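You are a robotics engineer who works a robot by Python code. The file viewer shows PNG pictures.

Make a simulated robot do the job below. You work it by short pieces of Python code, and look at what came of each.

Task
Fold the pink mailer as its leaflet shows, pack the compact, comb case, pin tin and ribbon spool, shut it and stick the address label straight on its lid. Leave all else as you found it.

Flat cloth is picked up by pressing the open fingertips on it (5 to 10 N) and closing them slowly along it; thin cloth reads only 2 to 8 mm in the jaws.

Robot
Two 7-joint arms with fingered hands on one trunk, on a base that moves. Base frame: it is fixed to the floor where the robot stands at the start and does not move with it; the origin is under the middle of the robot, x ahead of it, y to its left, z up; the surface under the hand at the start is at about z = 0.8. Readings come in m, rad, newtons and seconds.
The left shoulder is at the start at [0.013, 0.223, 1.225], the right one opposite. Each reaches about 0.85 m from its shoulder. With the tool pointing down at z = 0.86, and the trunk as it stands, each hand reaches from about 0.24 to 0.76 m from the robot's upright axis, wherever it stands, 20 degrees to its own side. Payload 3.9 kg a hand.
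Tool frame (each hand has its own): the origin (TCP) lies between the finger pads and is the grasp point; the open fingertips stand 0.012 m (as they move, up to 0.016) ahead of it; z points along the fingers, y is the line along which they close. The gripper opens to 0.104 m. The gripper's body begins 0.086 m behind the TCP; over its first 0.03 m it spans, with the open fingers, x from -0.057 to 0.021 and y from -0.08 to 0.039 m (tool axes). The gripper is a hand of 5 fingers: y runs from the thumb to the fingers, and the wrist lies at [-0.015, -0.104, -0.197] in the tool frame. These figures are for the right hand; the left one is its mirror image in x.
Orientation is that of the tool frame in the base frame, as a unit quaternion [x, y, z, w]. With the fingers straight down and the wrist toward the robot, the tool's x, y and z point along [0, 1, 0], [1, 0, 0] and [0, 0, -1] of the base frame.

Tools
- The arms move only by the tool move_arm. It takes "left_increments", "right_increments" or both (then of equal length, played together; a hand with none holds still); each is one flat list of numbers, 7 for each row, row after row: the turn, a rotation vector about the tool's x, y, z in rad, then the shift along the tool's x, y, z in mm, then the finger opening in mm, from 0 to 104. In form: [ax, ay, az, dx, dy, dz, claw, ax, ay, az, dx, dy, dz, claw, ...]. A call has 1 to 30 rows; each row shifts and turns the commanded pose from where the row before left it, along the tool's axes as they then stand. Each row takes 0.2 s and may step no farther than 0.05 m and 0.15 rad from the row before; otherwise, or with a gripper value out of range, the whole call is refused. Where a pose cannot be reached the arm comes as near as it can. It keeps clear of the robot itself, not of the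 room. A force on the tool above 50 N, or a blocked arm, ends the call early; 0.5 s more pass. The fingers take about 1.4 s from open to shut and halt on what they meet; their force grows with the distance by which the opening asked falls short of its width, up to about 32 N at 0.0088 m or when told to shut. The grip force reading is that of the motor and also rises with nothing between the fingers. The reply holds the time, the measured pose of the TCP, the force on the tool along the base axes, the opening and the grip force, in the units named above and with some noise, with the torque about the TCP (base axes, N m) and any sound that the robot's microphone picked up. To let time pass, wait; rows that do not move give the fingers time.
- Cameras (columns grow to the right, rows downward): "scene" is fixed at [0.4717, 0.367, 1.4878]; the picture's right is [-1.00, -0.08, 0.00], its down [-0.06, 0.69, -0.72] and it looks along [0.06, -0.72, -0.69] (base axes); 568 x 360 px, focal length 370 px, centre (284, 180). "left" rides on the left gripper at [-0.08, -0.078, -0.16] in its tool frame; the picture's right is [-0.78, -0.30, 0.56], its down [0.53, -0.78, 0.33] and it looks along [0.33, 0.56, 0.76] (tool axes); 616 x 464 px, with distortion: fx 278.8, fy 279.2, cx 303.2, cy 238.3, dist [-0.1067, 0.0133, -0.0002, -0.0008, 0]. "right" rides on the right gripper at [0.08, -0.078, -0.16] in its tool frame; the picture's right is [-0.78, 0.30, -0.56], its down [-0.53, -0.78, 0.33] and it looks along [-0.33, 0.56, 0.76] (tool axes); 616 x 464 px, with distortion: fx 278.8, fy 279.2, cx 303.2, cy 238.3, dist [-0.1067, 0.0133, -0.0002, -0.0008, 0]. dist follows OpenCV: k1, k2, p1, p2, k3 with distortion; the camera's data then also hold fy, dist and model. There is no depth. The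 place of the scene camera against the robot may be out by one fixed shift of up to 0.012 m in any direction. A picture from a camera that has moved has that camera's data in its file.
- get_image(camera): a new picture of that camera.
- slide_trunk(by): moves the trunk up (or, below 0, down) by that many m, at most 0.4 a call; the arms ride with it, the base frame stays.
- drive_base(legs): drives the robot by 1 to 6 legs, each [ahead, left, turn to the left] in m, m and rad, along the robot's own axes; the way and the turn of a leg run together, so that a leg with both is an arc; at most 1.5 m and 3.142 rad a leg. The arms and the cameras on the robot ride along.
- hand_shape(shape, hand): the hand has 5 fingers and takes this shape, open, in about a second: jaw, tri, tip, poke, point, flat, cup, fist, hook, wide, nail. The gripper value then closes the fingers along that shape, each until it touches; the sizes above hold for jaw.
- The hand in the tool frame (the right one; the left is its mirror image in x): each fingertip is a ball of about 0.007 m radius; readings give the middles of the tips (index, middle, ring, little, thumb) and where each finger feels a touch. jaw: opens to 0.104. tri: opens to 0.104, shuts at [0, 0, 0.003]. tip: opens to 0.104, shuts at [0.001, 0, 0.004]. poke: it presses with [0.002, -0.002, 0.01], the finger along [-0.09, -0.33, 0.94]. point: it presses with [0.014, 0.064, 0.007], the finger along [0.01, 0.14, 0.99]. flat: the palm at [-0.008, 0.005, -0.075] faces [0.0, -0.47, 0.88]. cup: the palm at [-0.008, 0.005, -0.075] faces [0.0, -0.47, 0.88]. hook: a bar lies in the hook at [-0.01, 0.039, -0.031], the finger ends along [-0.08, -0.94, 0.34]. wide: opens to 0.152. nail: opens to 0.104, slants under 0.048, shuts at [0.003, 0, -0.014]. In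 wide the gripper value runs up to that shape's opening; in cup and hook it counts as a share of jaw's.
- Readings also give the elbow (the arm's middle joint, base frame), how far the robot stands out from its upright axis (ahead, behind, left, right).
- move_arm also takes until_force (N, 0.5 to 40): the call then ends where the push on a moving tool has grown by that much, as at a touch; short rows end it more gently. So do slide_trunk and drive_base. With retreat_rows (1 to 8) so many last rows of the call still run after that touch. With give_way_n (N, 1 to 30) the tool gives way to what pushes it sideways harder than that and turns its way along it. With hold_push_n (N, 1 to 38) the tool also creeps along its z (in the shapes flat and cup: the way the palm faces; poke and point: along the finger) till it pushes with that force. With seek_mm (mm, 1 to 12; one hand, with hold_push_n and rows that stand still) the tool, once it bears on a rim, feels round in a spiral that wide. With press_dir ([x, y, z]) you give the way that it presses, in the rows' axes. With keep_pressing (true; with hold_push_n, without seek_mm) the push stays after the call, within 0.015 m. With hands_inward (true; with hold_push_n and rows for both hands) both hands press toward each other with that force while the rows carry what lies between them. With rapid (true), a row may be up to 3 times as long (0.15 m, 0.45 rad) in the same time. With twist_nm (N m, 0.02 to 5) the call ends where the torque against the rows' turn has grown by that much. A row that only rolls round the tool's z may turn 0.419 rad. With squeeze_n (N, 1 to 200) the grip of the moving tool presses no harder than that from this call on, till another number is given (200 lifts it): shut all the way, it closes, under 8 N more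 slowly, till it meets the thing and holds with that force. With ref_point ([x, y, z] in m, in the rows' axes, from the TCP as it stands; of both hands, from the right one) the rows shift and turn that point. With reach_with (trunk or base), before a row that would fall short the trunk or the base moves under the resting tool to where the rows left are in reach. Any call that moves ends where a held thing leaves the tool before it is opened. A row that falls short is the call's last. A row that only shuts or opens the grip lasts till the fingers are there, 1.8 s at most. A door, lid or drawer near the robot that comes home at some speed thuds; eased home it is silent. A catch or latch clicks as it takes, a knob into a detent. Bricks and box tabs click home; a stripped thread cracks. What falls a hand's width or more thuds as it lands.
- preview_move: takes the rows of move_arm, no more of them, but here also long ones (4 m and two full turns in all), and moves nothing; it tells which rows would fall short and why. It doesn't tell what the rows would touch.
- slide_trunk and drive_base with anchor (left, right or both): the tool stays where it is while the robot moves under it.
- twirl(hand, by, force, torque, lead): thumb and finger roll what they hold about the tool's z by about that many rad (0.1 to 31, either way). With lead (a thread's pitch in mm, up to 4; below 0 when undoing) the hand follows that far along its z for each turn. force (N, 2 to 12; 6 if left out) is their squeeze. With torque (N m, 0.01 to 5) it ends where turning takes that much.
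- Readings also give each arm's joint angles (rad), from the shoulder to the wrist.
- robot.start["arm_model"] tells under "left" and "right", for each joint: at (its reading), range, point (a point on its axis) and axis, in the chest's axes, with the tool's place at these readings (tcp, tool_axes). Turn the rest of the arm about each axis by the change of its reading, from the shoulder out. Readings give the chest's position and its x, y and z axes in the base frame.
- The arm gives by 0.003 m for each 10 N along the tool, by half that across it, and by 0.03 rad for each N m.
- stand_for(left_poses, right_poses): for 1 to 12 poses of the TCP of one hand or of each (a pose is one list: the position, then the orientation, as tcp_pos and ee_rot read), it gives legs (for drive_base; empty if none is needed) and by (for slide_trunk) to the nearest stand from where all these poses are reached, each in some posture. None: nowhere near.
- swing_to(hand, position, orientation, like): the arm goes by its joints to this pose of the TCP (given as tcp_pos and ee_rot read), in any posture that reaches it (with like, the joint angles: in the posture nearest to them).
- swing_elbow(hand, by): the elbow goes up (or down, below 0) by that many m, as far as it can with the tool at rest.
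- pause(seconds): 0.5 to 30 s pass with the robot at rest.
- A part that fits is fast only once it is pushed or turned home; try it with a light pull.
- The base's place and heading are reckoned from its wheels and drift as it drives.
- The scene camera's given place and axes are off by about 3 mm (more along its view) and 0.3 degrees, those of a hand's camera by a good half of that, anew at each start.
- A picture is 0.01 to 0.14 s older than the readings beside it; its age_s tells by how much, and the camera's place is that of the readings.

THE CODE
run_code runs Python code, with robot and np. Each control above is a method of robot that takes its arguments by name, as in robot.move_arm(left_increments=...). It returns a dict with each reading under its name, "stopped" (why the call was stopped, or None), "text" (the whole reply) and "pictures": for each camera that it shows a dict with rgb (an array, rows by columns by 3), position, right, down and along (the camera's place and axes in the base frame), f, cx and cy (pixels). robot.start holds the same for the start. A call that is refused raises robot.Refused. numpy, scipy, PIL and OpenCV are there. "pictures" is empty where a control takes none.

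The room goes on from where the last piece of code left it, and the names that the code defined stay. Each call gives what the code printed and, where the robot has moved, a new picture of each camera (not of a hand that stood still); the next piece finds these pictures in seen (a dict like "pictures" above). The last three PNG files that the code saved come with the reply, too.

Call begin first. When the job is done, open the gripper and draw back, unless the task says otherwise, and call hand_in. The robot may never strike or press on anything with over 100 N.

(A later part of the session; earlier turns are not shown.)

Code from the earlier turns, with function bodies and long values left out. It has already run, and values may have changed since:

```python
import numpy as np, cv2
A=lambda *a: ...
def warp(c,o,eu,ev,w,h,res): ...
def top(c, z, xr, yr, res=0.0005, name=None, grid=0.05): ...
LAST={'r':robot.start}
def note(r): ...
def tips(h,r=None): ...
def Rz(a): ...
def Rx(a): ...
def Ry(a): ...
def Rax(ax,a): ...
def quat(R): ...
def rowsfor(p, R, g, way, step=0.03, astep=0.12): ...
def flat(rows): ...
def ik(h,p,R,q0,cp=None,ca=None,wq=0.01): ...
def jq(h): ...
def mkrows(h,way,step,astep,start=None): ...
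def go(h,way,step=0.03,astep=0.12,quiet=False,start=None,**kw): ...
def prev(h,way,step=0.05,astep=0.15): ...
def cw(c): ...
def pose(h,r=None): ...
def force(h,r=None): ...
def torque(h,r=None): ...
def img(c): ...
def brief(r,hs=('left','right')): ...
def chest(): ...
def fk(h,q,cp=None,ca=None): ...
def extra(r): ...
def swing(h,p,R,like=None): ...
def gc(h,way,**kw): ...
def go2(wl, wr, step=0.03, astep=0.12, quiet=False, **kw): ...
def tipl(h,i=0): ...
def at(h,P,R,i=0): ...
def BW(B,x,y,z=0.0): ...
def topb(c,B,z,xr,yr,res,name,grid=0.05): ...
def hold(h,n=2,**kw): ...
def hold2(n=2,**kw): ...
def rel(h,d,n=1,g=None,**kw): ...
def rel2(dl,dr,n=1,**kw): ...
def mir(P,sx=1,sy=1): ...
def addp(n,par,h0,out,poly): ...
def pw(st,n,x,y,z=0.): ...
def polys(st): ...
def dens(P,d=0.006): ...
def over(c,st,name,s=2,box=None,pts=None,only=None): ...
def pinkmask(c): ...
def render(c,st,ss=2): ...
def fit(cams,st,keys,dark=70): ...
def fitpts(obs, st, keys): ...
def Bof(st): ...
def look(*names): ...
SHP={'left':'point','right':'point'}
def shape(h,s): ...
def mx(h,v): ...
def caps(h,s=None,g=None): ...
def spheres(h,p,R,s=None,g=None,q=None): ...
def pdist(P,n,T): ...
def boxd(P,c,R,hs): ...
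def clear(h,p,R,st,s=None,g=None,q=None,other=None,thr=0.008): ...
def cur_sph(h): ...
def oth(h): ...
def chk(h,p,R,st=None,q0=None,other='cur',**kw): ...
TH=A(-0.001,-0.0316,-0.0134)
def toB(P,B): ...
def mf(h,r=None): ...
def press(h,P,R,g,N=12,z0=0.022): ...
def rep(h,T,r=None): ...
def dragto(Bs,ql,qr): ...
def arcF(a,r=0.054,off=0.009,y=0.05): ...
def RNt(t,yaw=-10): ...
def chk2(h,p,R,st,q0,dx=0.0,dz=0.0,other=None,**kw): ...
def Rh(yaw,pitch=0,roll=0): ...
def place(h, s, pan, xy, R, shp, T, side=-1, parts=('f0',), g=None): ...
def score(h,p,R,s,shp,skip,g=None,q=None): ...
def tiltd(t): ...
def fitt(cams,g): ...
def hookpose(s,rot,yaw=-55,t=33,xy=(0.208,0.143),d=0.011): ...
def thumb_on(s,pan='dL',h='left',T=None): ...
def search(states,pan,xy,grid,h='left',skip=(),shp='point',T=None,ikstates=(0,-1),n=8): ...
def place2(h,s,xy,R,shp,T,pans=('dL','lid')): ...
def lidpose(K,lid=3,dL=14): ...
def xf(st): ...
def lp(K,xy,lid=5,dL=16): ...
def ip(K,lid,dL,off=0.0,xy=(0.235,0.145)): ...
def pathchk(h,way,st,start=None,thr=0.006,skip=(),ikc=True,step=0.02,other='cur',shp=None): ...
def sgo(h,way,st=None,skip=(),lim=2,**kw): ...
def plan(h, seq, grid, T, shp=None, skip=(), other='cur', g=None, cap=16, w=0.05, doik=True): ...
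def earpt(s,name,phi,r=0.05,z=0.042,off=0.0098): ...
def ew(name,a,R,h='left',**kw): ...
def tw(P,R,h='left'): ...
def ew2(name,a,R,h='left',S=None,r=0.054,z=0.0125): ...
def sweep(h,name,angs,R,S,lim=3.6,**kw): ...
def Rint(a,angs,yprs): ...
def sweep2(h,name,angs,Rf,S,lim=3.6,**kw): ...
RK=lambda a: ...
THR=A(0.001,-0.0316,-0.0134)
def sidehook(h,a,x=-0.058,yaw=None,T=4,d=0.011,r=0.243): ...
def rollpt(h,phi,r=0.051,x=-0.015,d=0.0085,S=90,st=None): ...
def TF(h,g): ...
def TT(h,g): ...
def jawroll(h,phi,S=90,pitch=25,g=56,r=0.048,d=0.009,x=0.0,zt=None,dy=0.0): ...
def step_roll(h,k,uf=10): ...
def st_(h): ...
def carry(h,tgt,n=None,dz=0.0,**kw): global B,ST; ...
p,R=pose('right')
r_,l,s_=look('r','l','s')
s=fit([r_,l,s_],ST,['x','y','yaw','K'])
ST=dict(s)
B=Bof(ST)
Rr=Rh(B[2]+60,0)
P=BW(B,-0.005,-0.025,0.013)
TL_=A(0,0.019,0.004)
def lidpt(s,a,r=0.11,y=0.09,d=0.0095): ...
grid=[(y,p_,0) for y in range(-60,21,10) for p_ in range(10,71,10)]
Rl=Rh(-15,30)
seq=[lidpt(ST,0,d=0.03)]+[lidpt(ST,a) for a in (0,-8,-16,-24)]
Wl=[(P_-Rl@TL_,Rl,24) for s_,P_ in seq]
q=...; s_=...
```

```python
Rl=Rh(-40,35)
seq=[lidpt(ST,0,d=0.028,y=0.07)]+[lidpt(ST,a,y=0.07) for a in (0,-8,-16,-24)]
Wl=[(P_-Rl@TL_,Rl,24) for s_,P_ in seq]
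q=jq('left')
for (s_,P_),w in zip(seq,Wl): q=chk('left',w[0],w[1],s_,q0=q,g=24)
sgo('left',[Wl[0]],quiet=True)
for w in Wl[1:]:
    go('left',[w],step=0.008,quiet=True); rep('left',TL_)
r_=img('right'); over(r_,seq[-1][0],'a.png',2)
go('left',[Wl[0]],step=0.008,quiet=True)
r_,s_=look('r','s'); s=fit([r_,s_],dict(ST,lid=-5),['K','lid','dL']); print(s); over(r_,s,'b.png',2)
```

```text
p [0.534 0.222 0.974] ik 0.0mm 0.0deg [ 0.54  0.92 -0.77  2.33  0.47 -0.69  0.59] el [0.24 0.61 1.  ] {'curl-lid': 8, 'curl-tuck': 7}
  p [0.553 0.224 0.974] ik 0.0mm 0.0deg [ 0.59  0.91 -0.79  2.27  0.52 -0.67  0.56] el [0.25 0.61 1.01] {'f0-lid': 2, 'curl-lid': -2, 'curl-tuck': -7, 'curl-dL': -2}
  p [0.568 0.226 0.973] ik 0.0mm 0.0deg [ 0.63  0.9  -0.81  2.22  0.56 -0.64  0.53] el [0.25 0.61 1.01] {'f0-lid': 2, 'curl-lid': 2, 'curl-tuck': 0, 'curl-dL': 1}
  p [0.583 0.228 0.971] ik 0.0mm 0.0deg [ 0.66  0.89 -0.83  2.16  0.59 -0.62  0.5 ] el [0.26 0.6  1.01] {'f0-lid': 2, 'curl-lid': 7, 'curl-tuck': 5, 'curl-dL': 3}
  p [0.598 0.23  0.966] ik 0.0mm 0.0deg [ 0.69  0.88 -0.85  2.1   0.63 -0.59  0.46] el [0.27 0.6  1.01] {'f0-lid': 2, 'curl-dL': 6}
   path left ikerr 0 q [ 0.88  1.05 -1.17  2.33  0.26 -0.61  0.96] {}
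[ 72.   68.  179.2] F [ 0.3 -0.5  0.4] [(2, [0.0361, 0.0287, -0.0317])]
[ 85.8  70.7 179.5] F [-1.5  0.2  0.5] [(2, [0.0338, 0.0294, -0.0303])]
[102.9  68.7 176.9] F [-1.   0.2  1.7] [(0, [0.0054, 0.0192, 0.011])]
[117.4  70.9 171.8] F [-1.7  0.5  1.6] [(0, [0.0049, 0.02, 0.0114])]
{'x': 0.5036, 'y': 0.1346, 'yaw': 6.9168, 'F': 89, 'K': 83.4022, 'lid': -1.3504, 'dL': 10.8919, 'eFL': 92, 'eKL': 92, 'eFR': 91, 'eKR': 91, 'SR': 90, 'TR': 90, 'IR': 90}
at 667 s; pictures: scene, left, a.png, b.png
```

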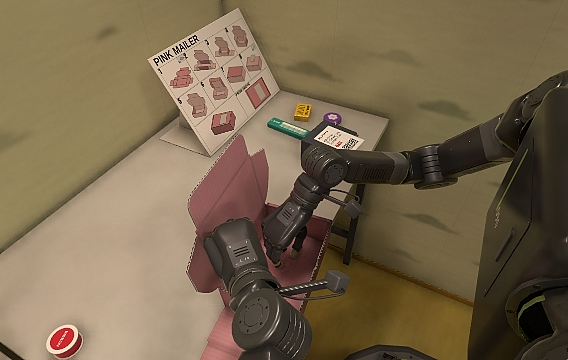

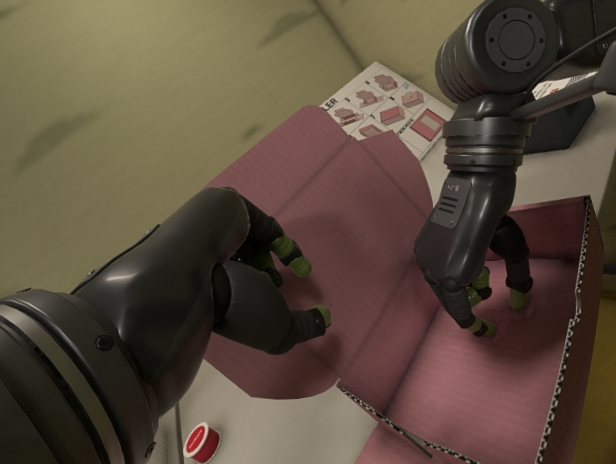

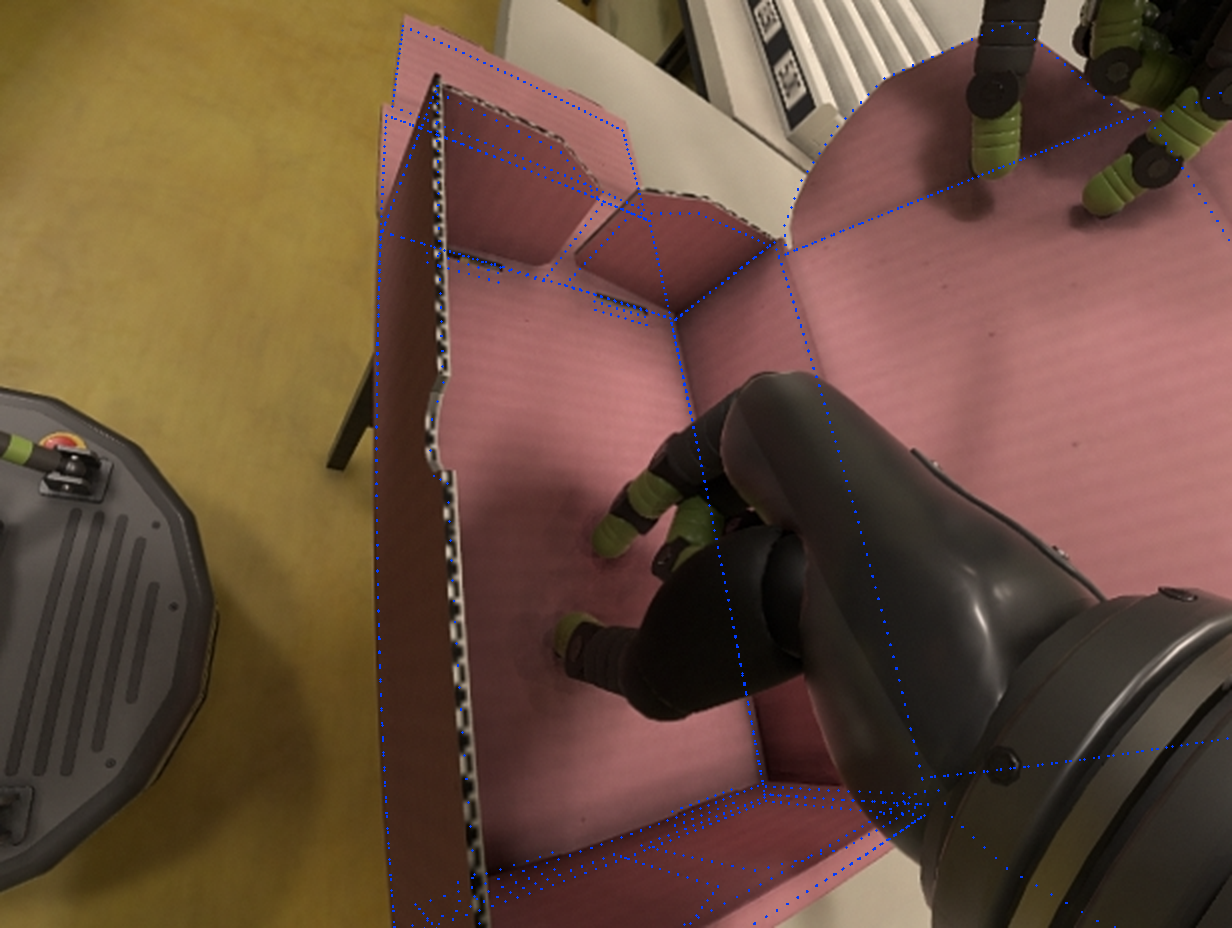

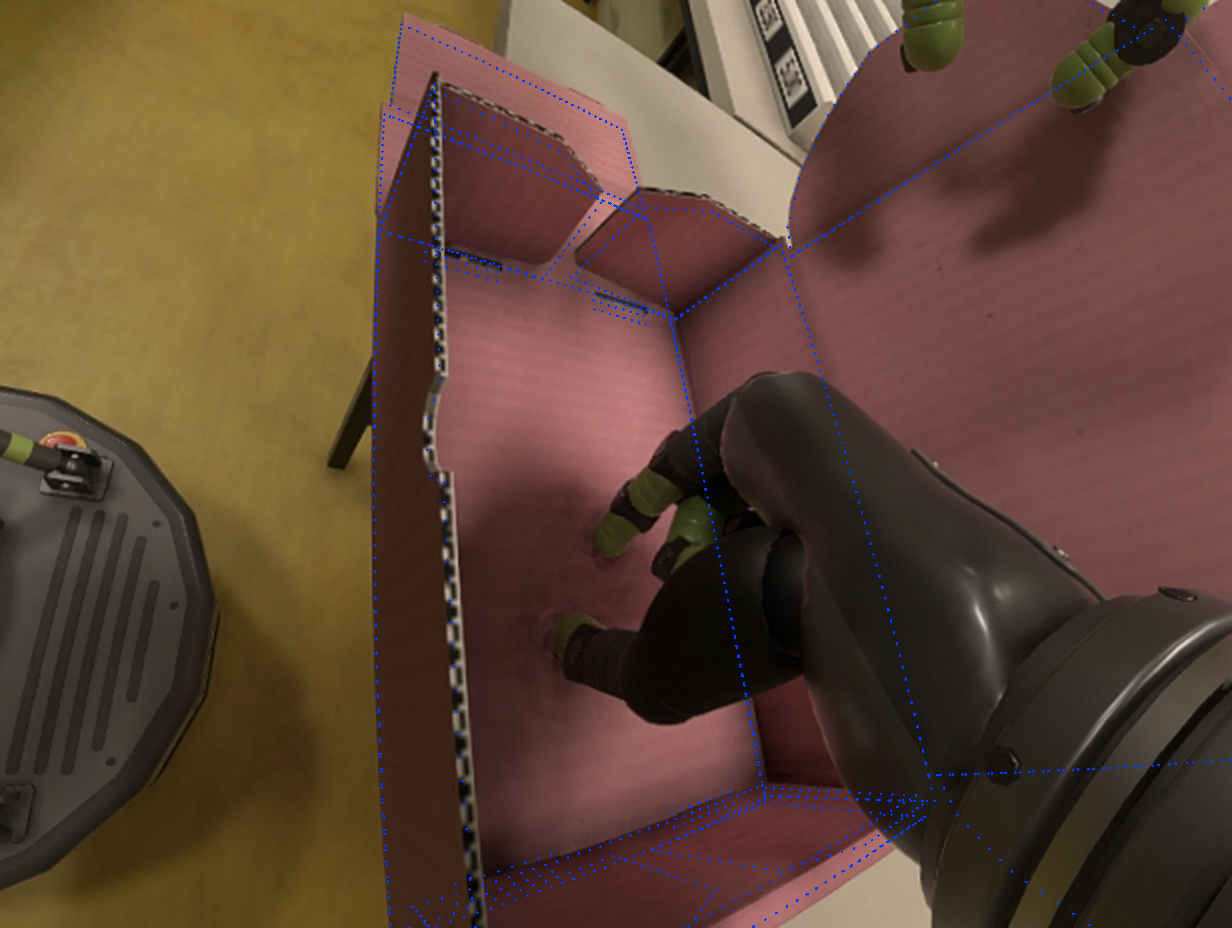

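```python
ST.update(K=85.5,lid=-4,y=0.1335); B=Bof(ST); h='left'
def sidehook(h,a,x=-0.058,yaw=None,T=4,d=0.011,r=0.243):
    sg=-1 if h=='right' else 1; n='R' if h=='right' else 'L'
    s=dict(ST); s['S'+n]=a; s['T'+n]=T if a>3 else 0; s['I'+n]=0
    R=Rh(-sg*(float(np.interp(a,(0,90),(64,74))) if yaw is None else yaw),float(np.interp(a,(0,30,60,90),(33,26,16,10))))
    return (pw(s,'I'+n,x,sg*r,-d)-R@(THR if h=='right' else TH),R,48),s
(w0,s0)=sidehook(h,-2,x=-0.05); p0,R0,_=w0; pa=p0+Rz(B[2])@A(-0.006,0.032,0); print(TH,p0,pa)
sgo(h,[(A(0.50,0.30,0.97),Rh(-55,25),24),(pa+A(0.01,0,0.12),R0,24)])
shape(h,'nail'); SHP[h]='nail'
sgo(h,[(pa+A(0,0,0.08),R0,48),(pa+A(0,0,0.03),R0,48)])
pathchk(h,[(pa,R0,48),(p0,R0,48)],ST); q=jq(h)
for a in (15,35,55,75,90):
    w,s=sidehook(h,a,x=-0.045); q=chk(h,w[0],w[1],s,q0=q,g=48)
print(A(LAST['r']['left_fingertips']))
l=img('left'); over(l,ST,'a.png',2,pts=[pose(h)[0]+pose(h)[1]@TH, p0+R0@TH])
```

```text
[-0.001  -0.0316 -0.0134] [0.4405 0.3383 0.7926] [0.4307 0.3694 0.7926]
   path left ikerr 0 q [-0.52  1.49  0.03  2.11  2.78 -0.51 -1.77] {}
t=670.7 stop=None
  l p=[0.4387 0.3718 0.9141] F=[ 0.8  0.2 -0.1] T=[-0.01  0.01 -0.01] gap=22.0 gf=0.0 el=[0.08 0.62 0.99]
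    err mm [-1.9  2.4  1.5] deg 0.6 q [-0.33  0.92  0.24  2.09  1.98 -0.96 -1.13]
    > right_still pressing with: 26
    > right_touch: [[0.0033, 0.0199, 0.0124], -, -, -, [0.0043, -0.0239, 0.0127]]
left nail tips [[-0.0001, 0.0549, 0.0038], [0.0092, -0.0041, -0.0466], [0.0241, -0.0073, -0.0536], [0.0358, -0.0084, -0.0612], [-0.0007, -0.058, 0.002]]
    > right_still pressing with: 26
    > right_touch: [[0.0027, 0.0221, 0.0124], -, -, -, [0.004, -0.0234, 0.0117]]
   path left ikerr 0 q [-0.33  0.78  0.09  1.93  1.93 -0.97 -1.37] {}
t=674.3 stop=None
  l p=[0.4299 0.3666 0.8225] F=[-0.3 -0.7 -0.1] T=[ 0.01 -0.03  0.  ] gap=50.7 gf=3.0 el=[0.06 0.58 0.96]
    err mm [-0.7 -2.8 -0.1] deg 0.4 q [-0.33  0.77  0.1   1.93  1.92 -0.98 -1.36]
    > right_still pressing with: 26
    > right_touch: [[0.0036, 0.0216, 0.0116], -, -, -, [0.004, -0.0228, 0.0114]]
   path left ikerr 0 q [-0.25  0.7  -0.02  1.88  1.84 -0.94 -1.38] {'thumb-IL': (0, 1), 'thenar-IL': (6, 1)}
  p [0.445 0.337 0.832] ik 0.0mm 0.0deg [-0.2   0.79 -0.03  1.99  1.77 -0.94 -1.18] el [0.09 0.59 0.95] {'thumb-IL': 4}
  p [0.446 0.32  0.87 ] ik 0.0mm 0.0deg [-0.08  0.87 -0.09  2.11  1.64 -0.98 -0.91] el [0.12 0.61 0.97] {'thumb-IL': 4}
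  p [0.448 0.29  0.899] ik 0.0mm 0.0deg [ 0.14  0.85 -0.23  2.2   1.46 -1.12 -0.63] el [0.17 0.6  0.96] {'thumb-IL': 3}
  p [0.451 0.251 0.917] ik 0.0mm 0.0deg [ 0.36  0.75 -0.38  2.23  1.32 -1.27 -0.44] el [0.22 0.58 0.95] {'thumb-IL': 2}
  p [0.454 0.218 0.922] ik 0.0mm 0.0deg [ 0.48  0.64 -0.5   2.21  1.23 -1.36 -0.34] el [0.25 0.55 0.95] {'thumb-IL': 1}
[[-0.0008  0.0301 -0.0113]
 [ 0.0092 -0.0041 -0.0466]
 [ 0.0254 -0.0073 -0.0558]
 [ 0.0367 -0.0079 -0.0621]
 [-0.0009 -0.031  -0.0129]]
at 674 s; pictures: scene, left, a.png
```

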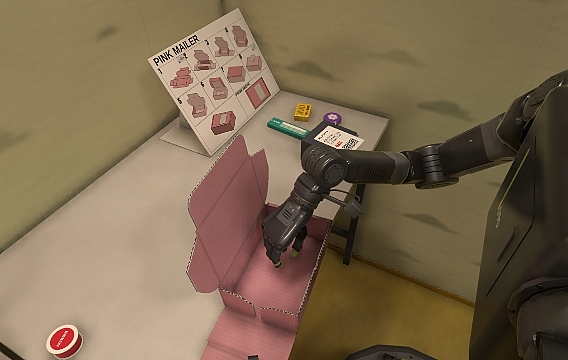

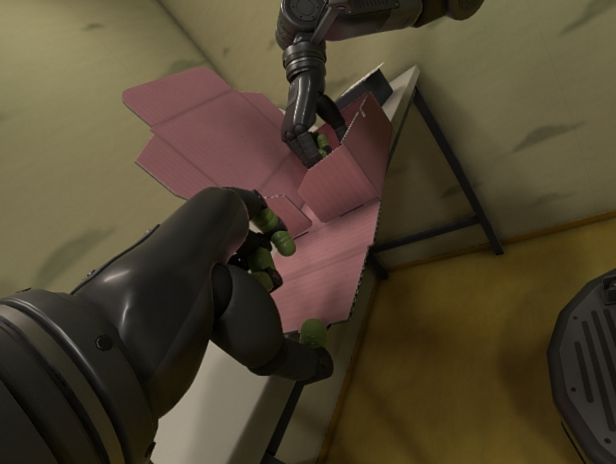

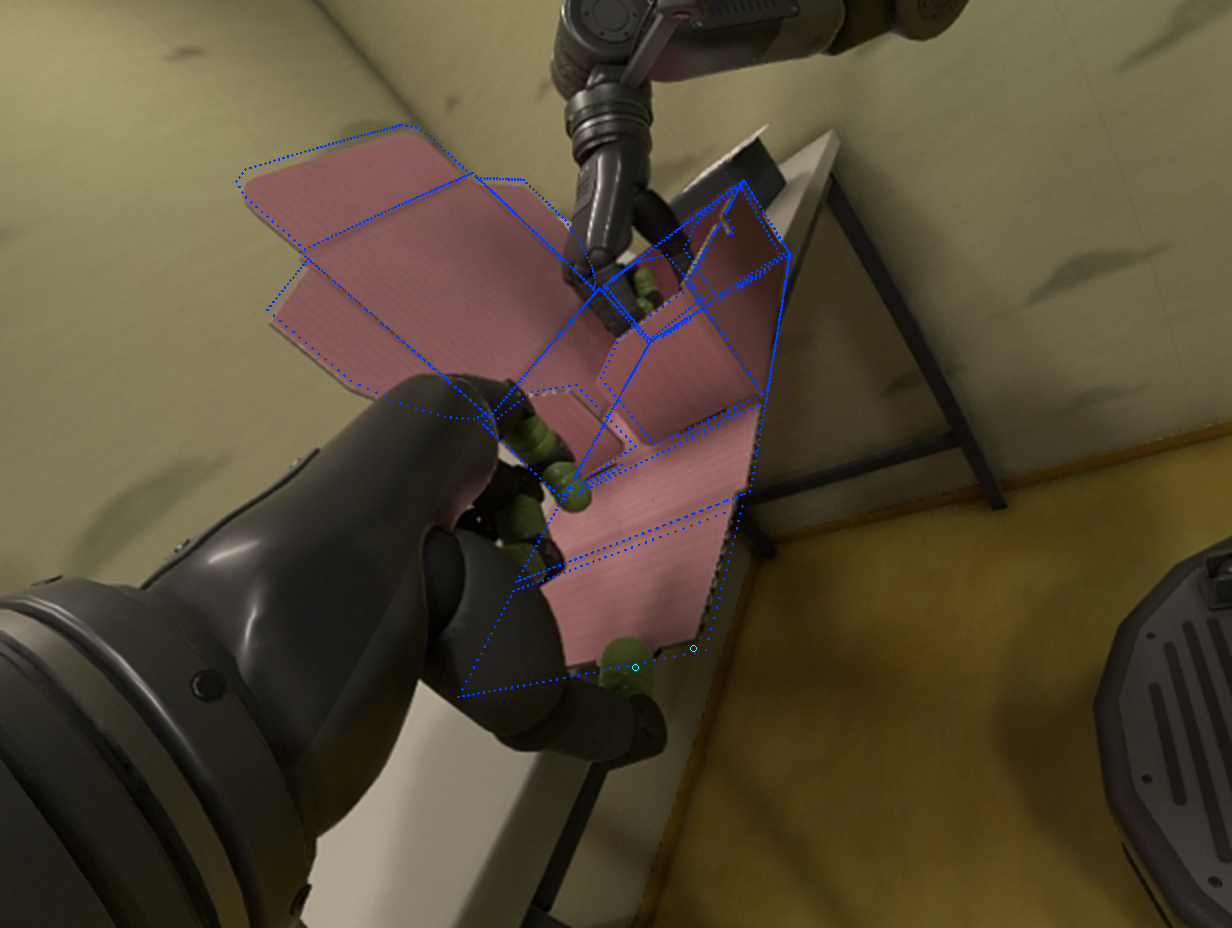

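```python
go(h,[(pa,R0,48)],step=0.008,until_force=3,quiet=True,squeeze_n=200); rep(h,TH); print(LAST['r']['stopped'])
go(h,[(p0+A(0,-0.002,0),R0,48)],step=0.008,until_force=3,quiet=True); rep(h,TH); print(LAST['r']['stopped'])
if not LAST['r']['stopped']:
    for a,x in ((6,-.05),(15,-.05),(25,-.05),(35,-.048),(45,-.046),(55,-.044)):
        w,s=sidehook(h,a,x=x,r=0.241)
        go(h,[w],step=0.01,quiet=True); print(a,end=' '); rep(h,TH)
    r_,l=look('r','l'); over(r_,s,'a.png',2); over(l,s,'b.png',2)
```

```text
[-55.4 275.  -15.4] F [-0.3 -0.2 -0.2] None
None
[-48.5 242.  -13.8] F [0.1 1.7 0.1] [(4, [0.0008, -0.0409, -0.0355])]
None
6 [-50.4 242.3   4.5] F [-0.2  0.2  0.2] [(4, [0.0031, -0.041, -0.0331])]
15 [-50.1 238.1  26.8] F [ 0.3  0.1 -0.8] [(4, [-0.0012, -0.0257, -0.0187])]
25 [-49.6 234.5  46. ] F [ 0.1  0.7 -0.8] [(4, [-0.0021, -0.0276, -0.0178])]
35 [-47.  222.2  63.9] F [-0.8  0.9  0.1] [(4, [-0.0023, -0.0258, -0.0178])]
45 [-48.4 208.7  85.5] F [0.2 1.1 0. ] [(4, [-0.0016, -0.0252, -0.016])]
55 [-41.8 192.9  99.8] F [ 0.1  0.4 -1. ] [(4, [-0.0021, -0.0261, -0.0156])]
at 684 s; pictures: scene, left, a.png, b.png
```

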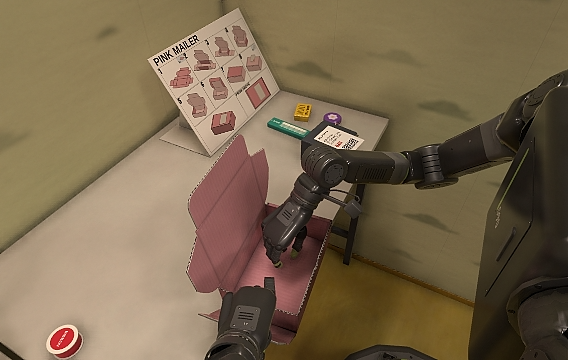

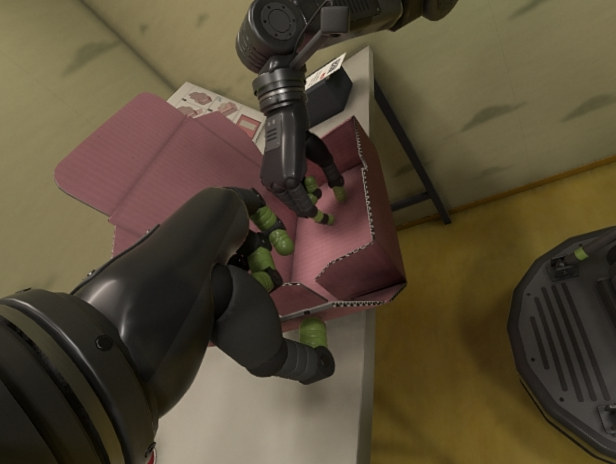

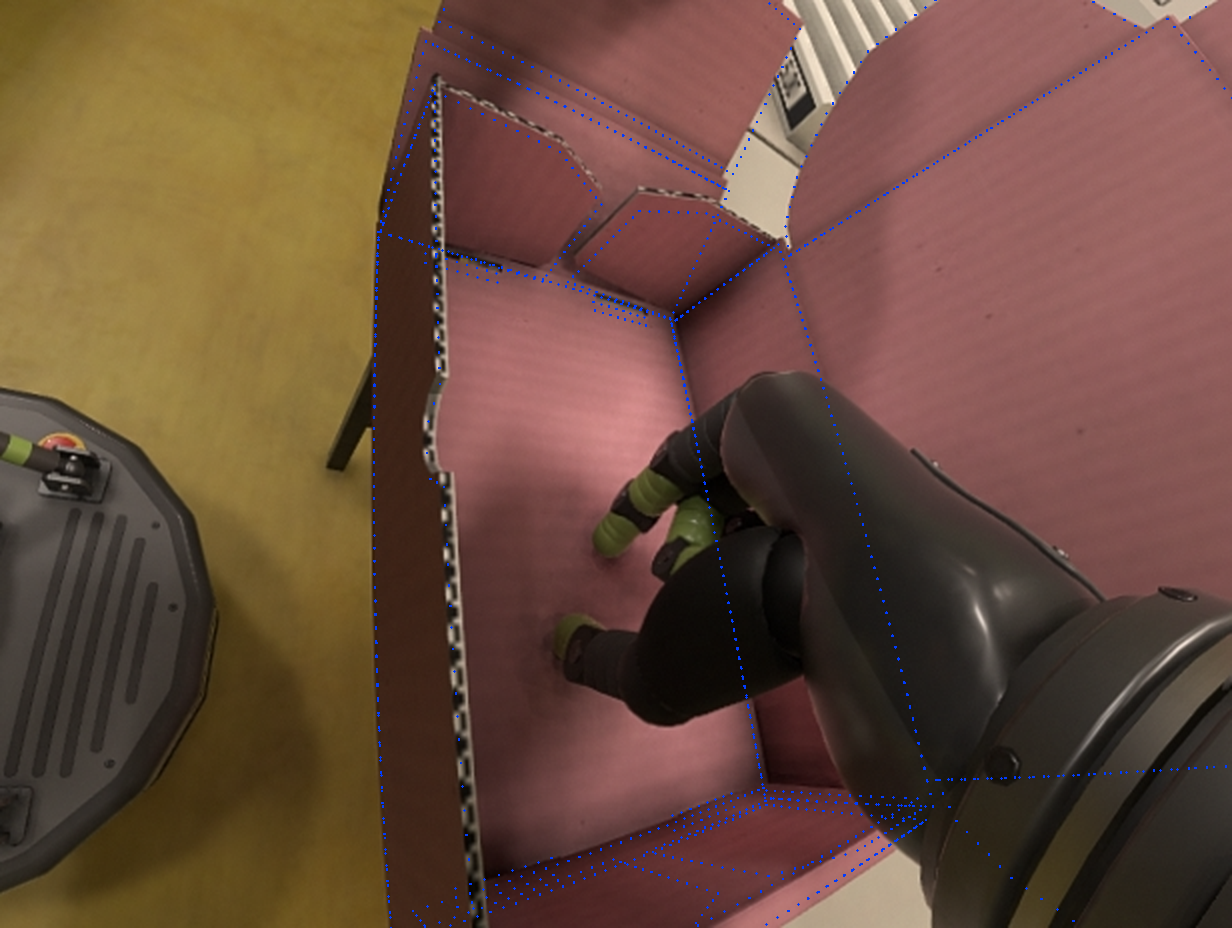

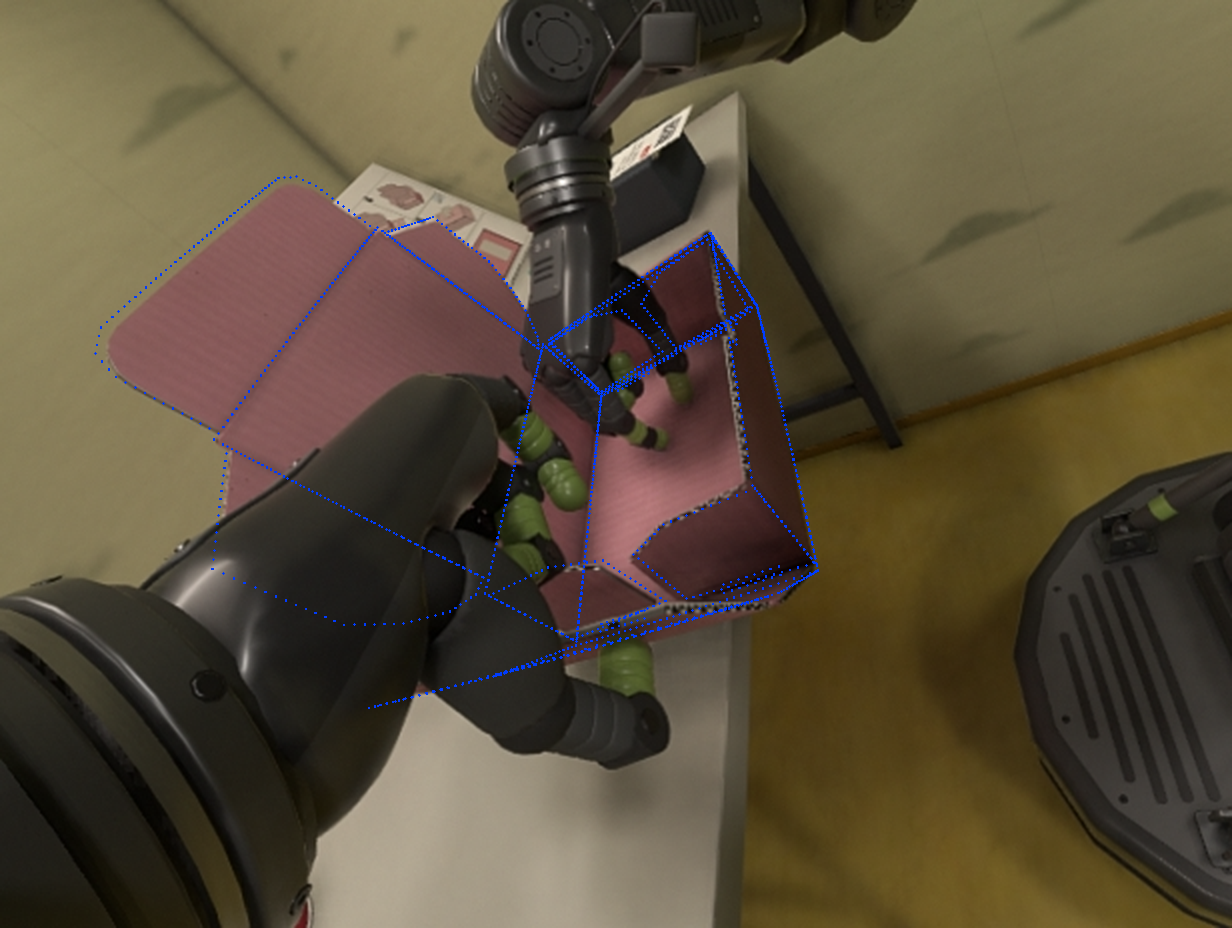

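```python
o=cur_sph('right')
for a,x in ((65,-0.042),(75,-0.038),(84,-0.035)):
    w,s=sidehook(h,a,x=x,r=0.241)
    go(h,[w],step=0.01,quiet=True); print(a,end=' '); rep(h,TH)
for phi,pt in ((0,12),(12,14),(24,17),(36,20),(48,20)):
    P,s=rollpt(h,phi,x=-0.035,d=0.011,r=0.049); R2=Rh(-74,pt)
    c=clear(h,P-R2@TH,R2,s,g=48,other=o,thr=0.005)
    if any('other' in k and v<0 for k,v in c.items()): print(c); break
    go(h,[(P-R2@TH,R2,48)],step=0.01,quiet=True); hold(h,2); print(phi,c,end=' '); rep(h,TH)
r_,l=look('r','l'); over(r_,s,'a.png',2); over(l,s,'b.png',2)
```

```text
65 [-44.1 174.7 110.1] F [-0.4  0.7 -1.6] [(4, [-0.002, -0.0242, -0.0148])]
75 [-37.9 156.9 117.9] F [-0.   1.2 -0.9] [(4, [-0.0011, -0.0253, -0.0147])]
84 [-34.1 135.9 125.5] F [-0.7  1.6 -0.5] [(4, [-0.0027, -0.0253, -0.0126])]
0 {'thumb-IL': 1} [-35.7 127.8 124.4] F [0.1 0.6 0.1] [(4, [-0.0051, -0.026, -0.0091])]
12 {'thumb-IL': 0} [-33.5 115.5 126.2] F [0.2 0.6 0.3] [(4, [-0.0073, -0.0279, -0.0067])]
24 {'thumb-IL': -1} [-35.9 104.2 125.8] F [0.5 1.5 0.2] [(4, [-0.0025, -0.0279, -0.0059])]
36 {'thumb-IL': -2} [-34.9  93.4 121.5] F [-0.7  1.4  1.2] [(4, [0.0028, -0.0263, -0.0062])]
48 {'thumb-IL': -2} [-35.2  83.9 113.2] F [-0.2  1.7  0.8] [(4, [0.003, -0.0258, -0.0064])]
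at 696 s; pictures: scene, left, a.png, b.png
```

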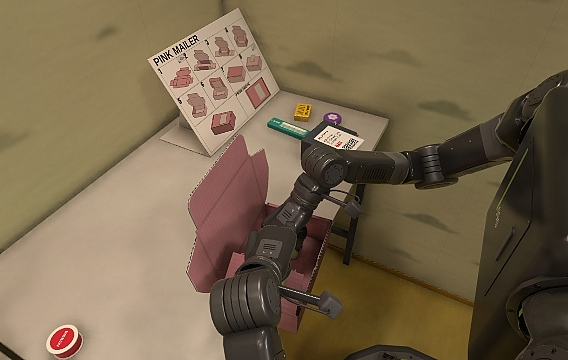

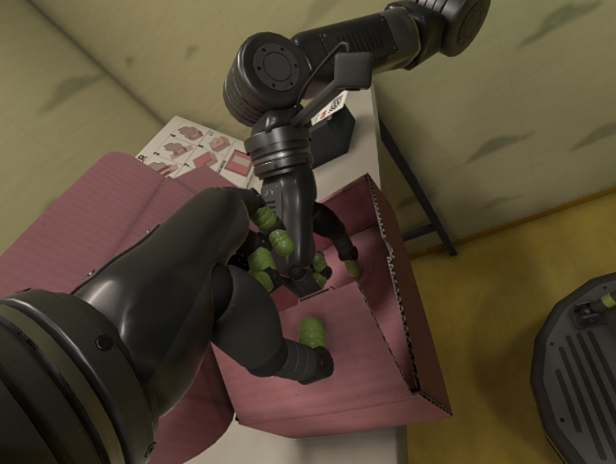

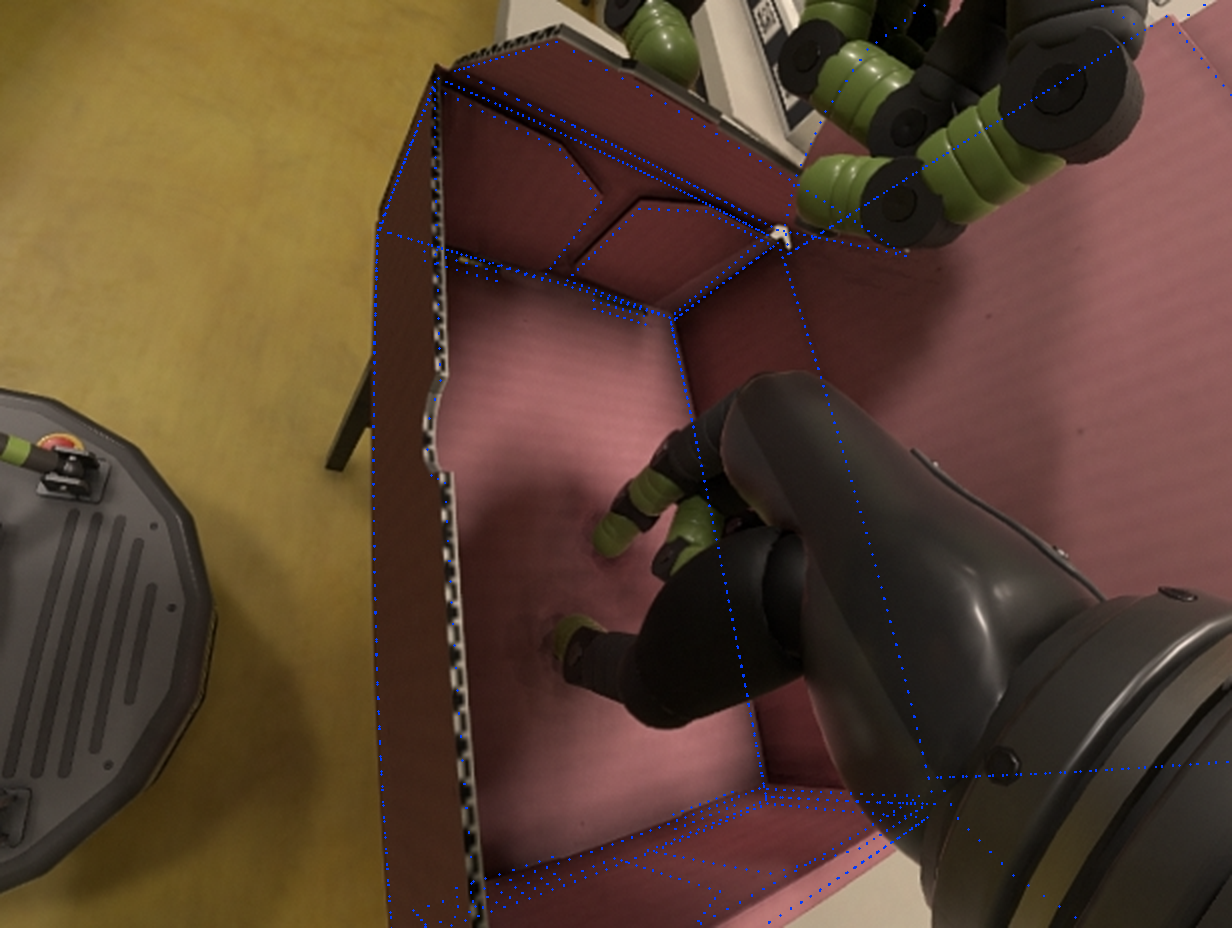

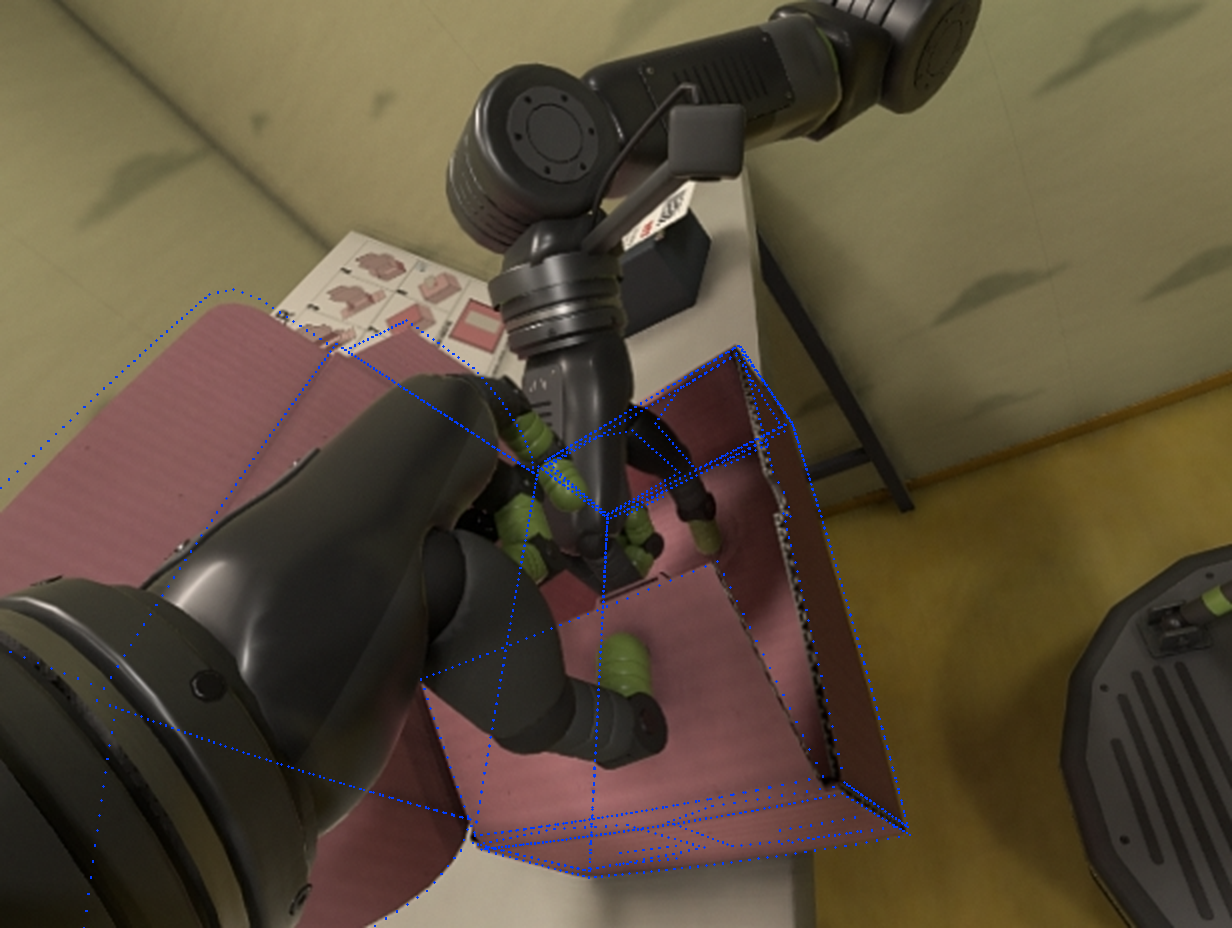

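```python
for phi,S in ((25,90),(15,80),(15,68),(15,58)):
    P,s=rollpt(h,phi,x=-0.035,d=0.011,S=S)
    go(h,[(P-R2@TH,R2,48)],step=0.012,quiet=True); print(phi,S,end=' '); rep(h,TH)
p,R=pose(h)
go(h,[(p+A(0,0.006,0.03),R,48),(p+A(0,0.015,0.06),R,48),(p+A(0.0,0.07,0.06),Rh(-80,22),48)],step=0.012,quiet=True); rep(h,TH)
shape(h,'jaw'); SHP[h]='jaw'
go(h,[(None,None,56,4)],quiet=True); print(A(LAST['r']['left_fingertips']),LAST['r']['left_finger_gap'])
r_,l,s_=look('r','l','s')
s=dict(ST,SL=58,TL=10,IL=5)
s=fit([r_,l,s_],s,['SL','TL']); print(s); ST.update(SL=s['SL'],TL=s['TL'],IL=5)
over(r_,s,'a.png',2); over(l,s,'b.png',2)
SEQ=[dict(phi=14,S=57,pitch=36,g=56,d=0.024),dict(phi=14,S=60,pitch=36,g=56),dict(phi=16,S=72,pitch=34,g=56),dict(phi=18,S=84,pitch=30,g=56),dict(phi=30,pitch=28,g=56),dict(phi=50,pitch=26,g=56),dict(phi=70,pitch=26,g=56)]
SEQ2=[dict(phi=80,pitch=26,g=60),dict(phi=90,zt=0.048,dy=0.003),dict(phi=105,zt=0.044,dy=0.002),dict(phi=120,zt=0.04,dy=0.002),dict(phi=135,zt=0.036,dy=0.002),dict(phi=148,zt=0.033,dy=0.002,r=0.047),dict(phi=160,zt=0.031,dy=0.002,r=0.045)]
q=jq(h); o=cur_sph('right')
for k in SEQ+SEQ2:
    w,s,pt=jawroll(h,**k); q,e,ea=ik(h,w[0],w[1],q); print(k['phi'],round(e*1000),q.round(2),{a:b for a,b in clear(h,w[0],w[1],s,g=w[2],q=q,other=o).items() if 'IL' not in a})
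```

```text
25 90 [-35.2 101.6 127.8] F [-0.4  0.1  0.3] [(4, [0.0027, -0.0268, -0.0061])]
15 80 [-34.8 135.4 125.7] F [-0.2 -1.  -1.2] None
15 68 [-35.9 159.6 118.5] F [-0.6 -0.5  0.3] None
15 58 [-33.3 183.  114. ] F [ 0.4 -0.7  1.5] [(1, [0.0104, 0.0025, -0.0226])]
[-20.8 250.6 169.7] F [0.6 0.3 1. ] None
left jaw tips [[-0.0064, 0.0554, 0.0042], [0.0112, 0.0549, 0.0043], [0.0283, 0.0514, 0.0001], [0.0432, 0.0454, -0.0136], [-0.0006, -0.0586, 0.0019]]
    > right_still pressing with: 26
    > right_touch: [[0.0033, 0.0215, 0.0121], -, -, -, [0.0036, -0.0229, 0.0118]]
[[-0.006   0.0361  0.0039]
 [ 0.0113  0.0348  0.0041]
 [ 0.0273  0.0361 -0.0002]
 [ 0.0417  0.0377 -0.0119]
 [ 0.0002 -0.0361  0.0029]] 0.0552
{'x': 0.5036, 'y': 0.1335, 'yaw': 6.9168, 'F': 89, 'K': 85.5, 'lid': -4, 'dL': 11, 'eFL': 92, 'eKL': 92, 'eFR': 91, 'eKR': 91, 'SR': 90, 'TR': 90, 'IR': 90, 'SL': 64.9199, 'TL': 11.3779, 'IL': 5}
14 0 [ 0.1   0.79 -0.06  1.76  2.03 -1.35 -1.33] {}
14 0 [ 0.12  0.77 -0.09  1.8   2.   -1.32 -1.28] {}
16 0 [ 0.18  0.76 -0.14  1.87  1.93 -1.27 -1.17] {}
18 0 [ 0.25  0.75 -0.23  1.94  1.81 -1.24 -1.03] {}
30 0 [ 0.31  0.72 -0.3   1.96  1.72 -1.22 -0.96] {}
50 0 [ 0.34  0.69 -0.35  1.97  1.65 -1.21 -0.91] {}
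70 0 [ 0.33  0.65 -0.38  1.95  1.61 -1.19 -0.92] {'thumb-SL': 8, 'thumb-TL': 8}
80 0 [ 0.32  0.64 -0.39  1.93  1.6  -1.18 -0.94] {'thumb-SL': 7}
90 0 [ 0.3   0.63 -0.39  1.91  1.61 -1.17 -0.98] {'thumb-SL': 4}
105 0 [ 0.37  0.63 -0.46  1.93  1.48 -1.21 -0.87] {'thumb-eFL': 8, 'thumb-SL': 3}
120 0 [ 0.43  0.62 -0.53  1.95  1.36 -1.27 -0.77] {'thumb-eFL': 7, 'thumb-SL': 2}
135 0 [ 0.48  0.61 -0.6   1.95  1.26 -1.34 -0.68] {'thumb-eFL': 7, 'thumb-SL': 2}
148 0 [ 0.53  0.59 -0.65  1.95  1.2  -1.4  -0.63] {'thumb-eFL': 7, 'thumb-SL': 2}
160 0 [ 0.55  0.59 -0.67  1.95  1.17 -1.43 -0.6 ] {'thumb-eFL': 7, 'thumb-SL': 2}
at 706 s; pictures: scene, left, a.png, b.png
```

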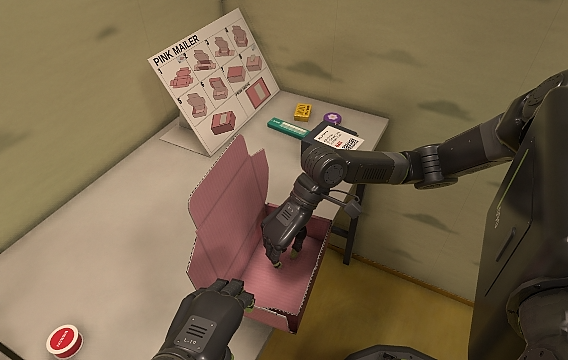

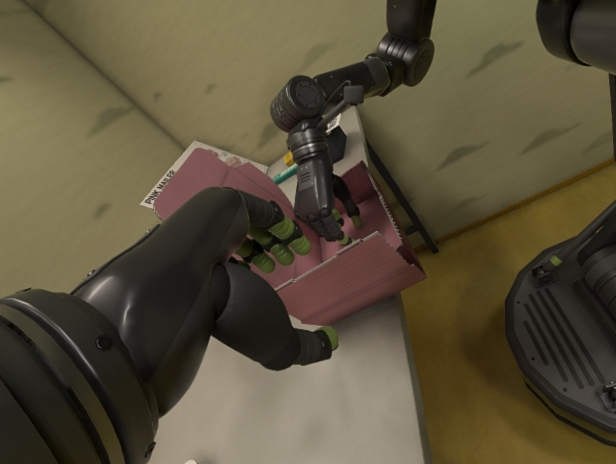

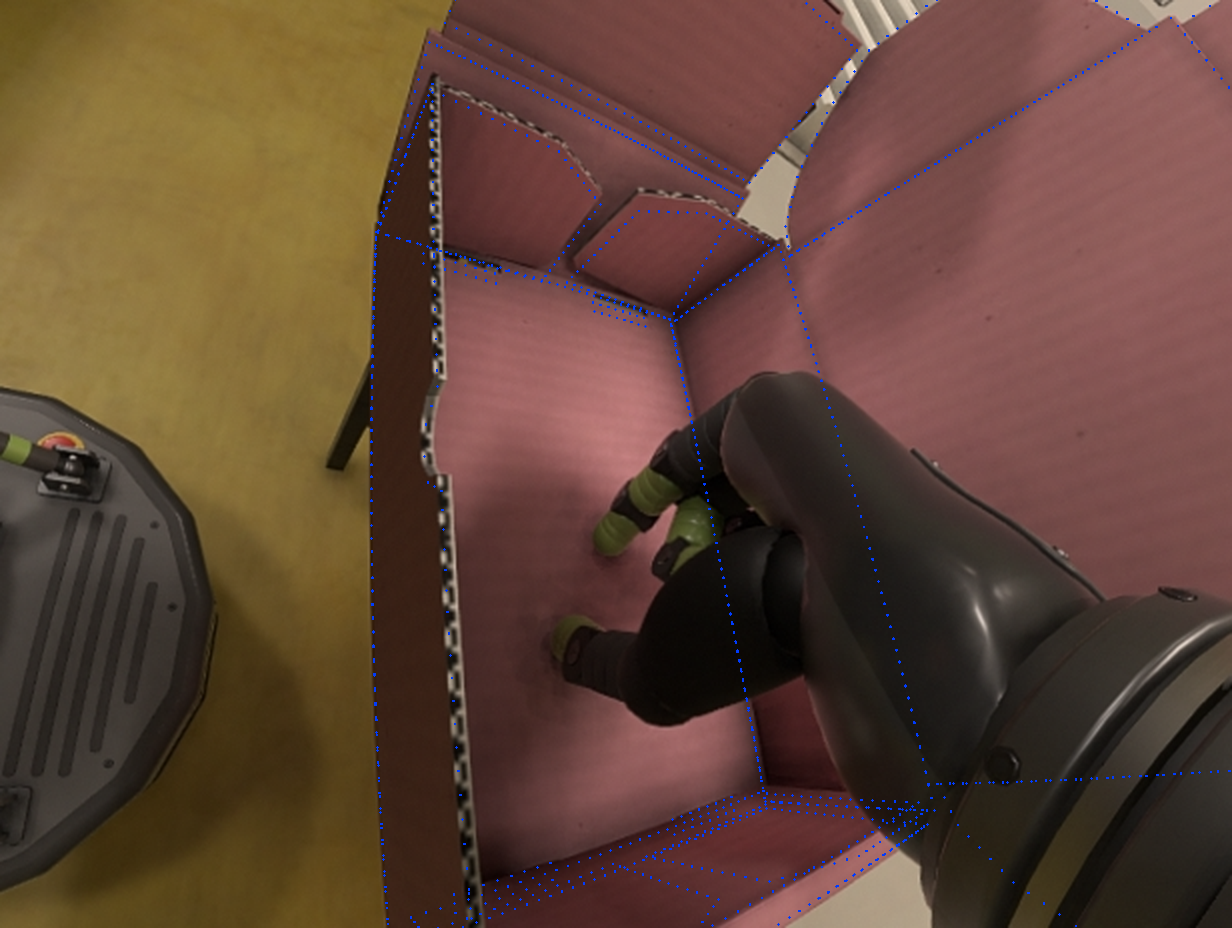

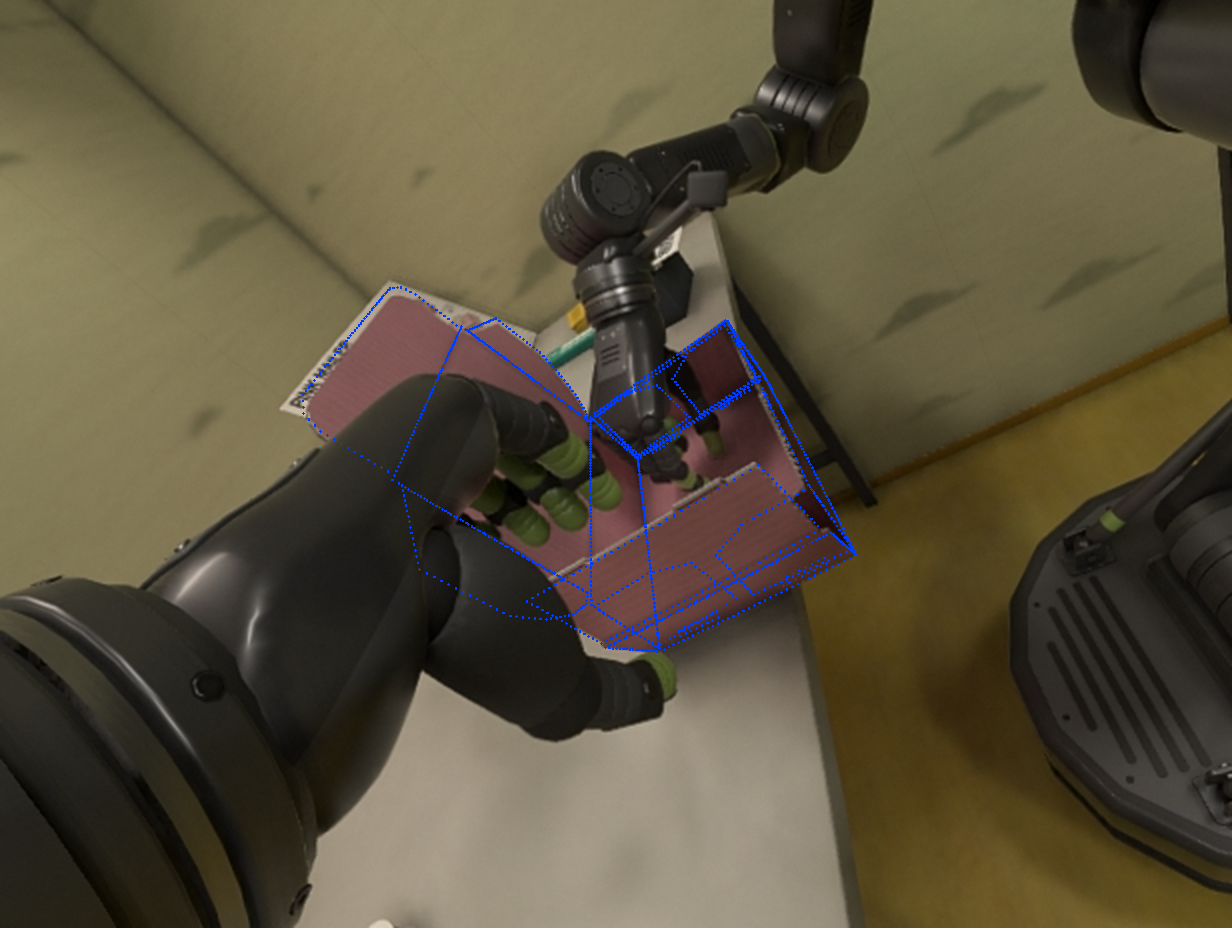

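```python
w,s,pt=jawroll(h,phi=16,S=62,pitch=35,g=56,d=0.024)
sgo(h,[(w[0]+A(0,0.012,0.05),w[1],56),w],quiet=True)
for k in SEQ[2:]+SEQ2[:5]:
    s=step_roll(h,k)
    if LAST['r']['stopped']: break
r_,l,s_=look('r','l','s')
over(r_,s,'a.png',2); over(l,s,'b.png',2)
```

```text
path left ikerr 0 q [ 0.12  0.8  -0.08  1.8   2.   -1.33 -1.28] {}
16 None gap 56.0/55.1 gf 0.0 mid [  0. 148. 121.] th [-11. 207.  82.] F [0.2 0.2 0. ] [] []
18 None gap 56.0/55.1 gf 0.1 mid [ -2. 122. 122.] th [-12. 185.  88.] F [0.3 0.4 0. ] [1] []
30 None gap 56.0/55.2 gf 0.1 mid [  2. 100. 124.] th [ -9. 162.  90.] F [-0.1  1.3  0. ] [0] []
50 None gap 56.0/56.0 gf 0.1 mid [ -1.  82. 115.] th [-11. 146.  84.] F [0.2 1.9 1.3] [0] []
70 None gap 56.0/56.0 gf 0.0 mid [-1. 69. 99.] th [-11. 133.  68.] F [-0.4  1.1  2. ] [1] []
80 None gap 60.0/59.5 gf 0.1 mid [-0. 64. 92.] th [-11. 133.  59.] F [-0.3  1.4  1.8] [1] []
90 None gap 60.0/59.8 gf 0.1 mid [-0. 60. 82.] th [-10. 129.  50.] F [0.4 0.1 1.4] [1] []
105 None gap 56.6/57.9 gf 0.1 mid [-2. 59. 66.] th [-13. 127.  42.] F [-0.5 -1.6  3.1] [1] []
120 None gap 51.8/48.0 gf 4.7 mid [-0. 63. 56.] th [-11. 125.  43.] F [-1.2  1.2  1.1] [0, 1, 4] []
135 None gap 45.0/40.6 gf 0.9 mid [ 1. 69. 42.] th [-11. 127.  37.] F [ 0.1 -0.4  3.3] [0, 1, 2, 4] []
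at 720 s; pictures: scene, left, a.png, b.png
```

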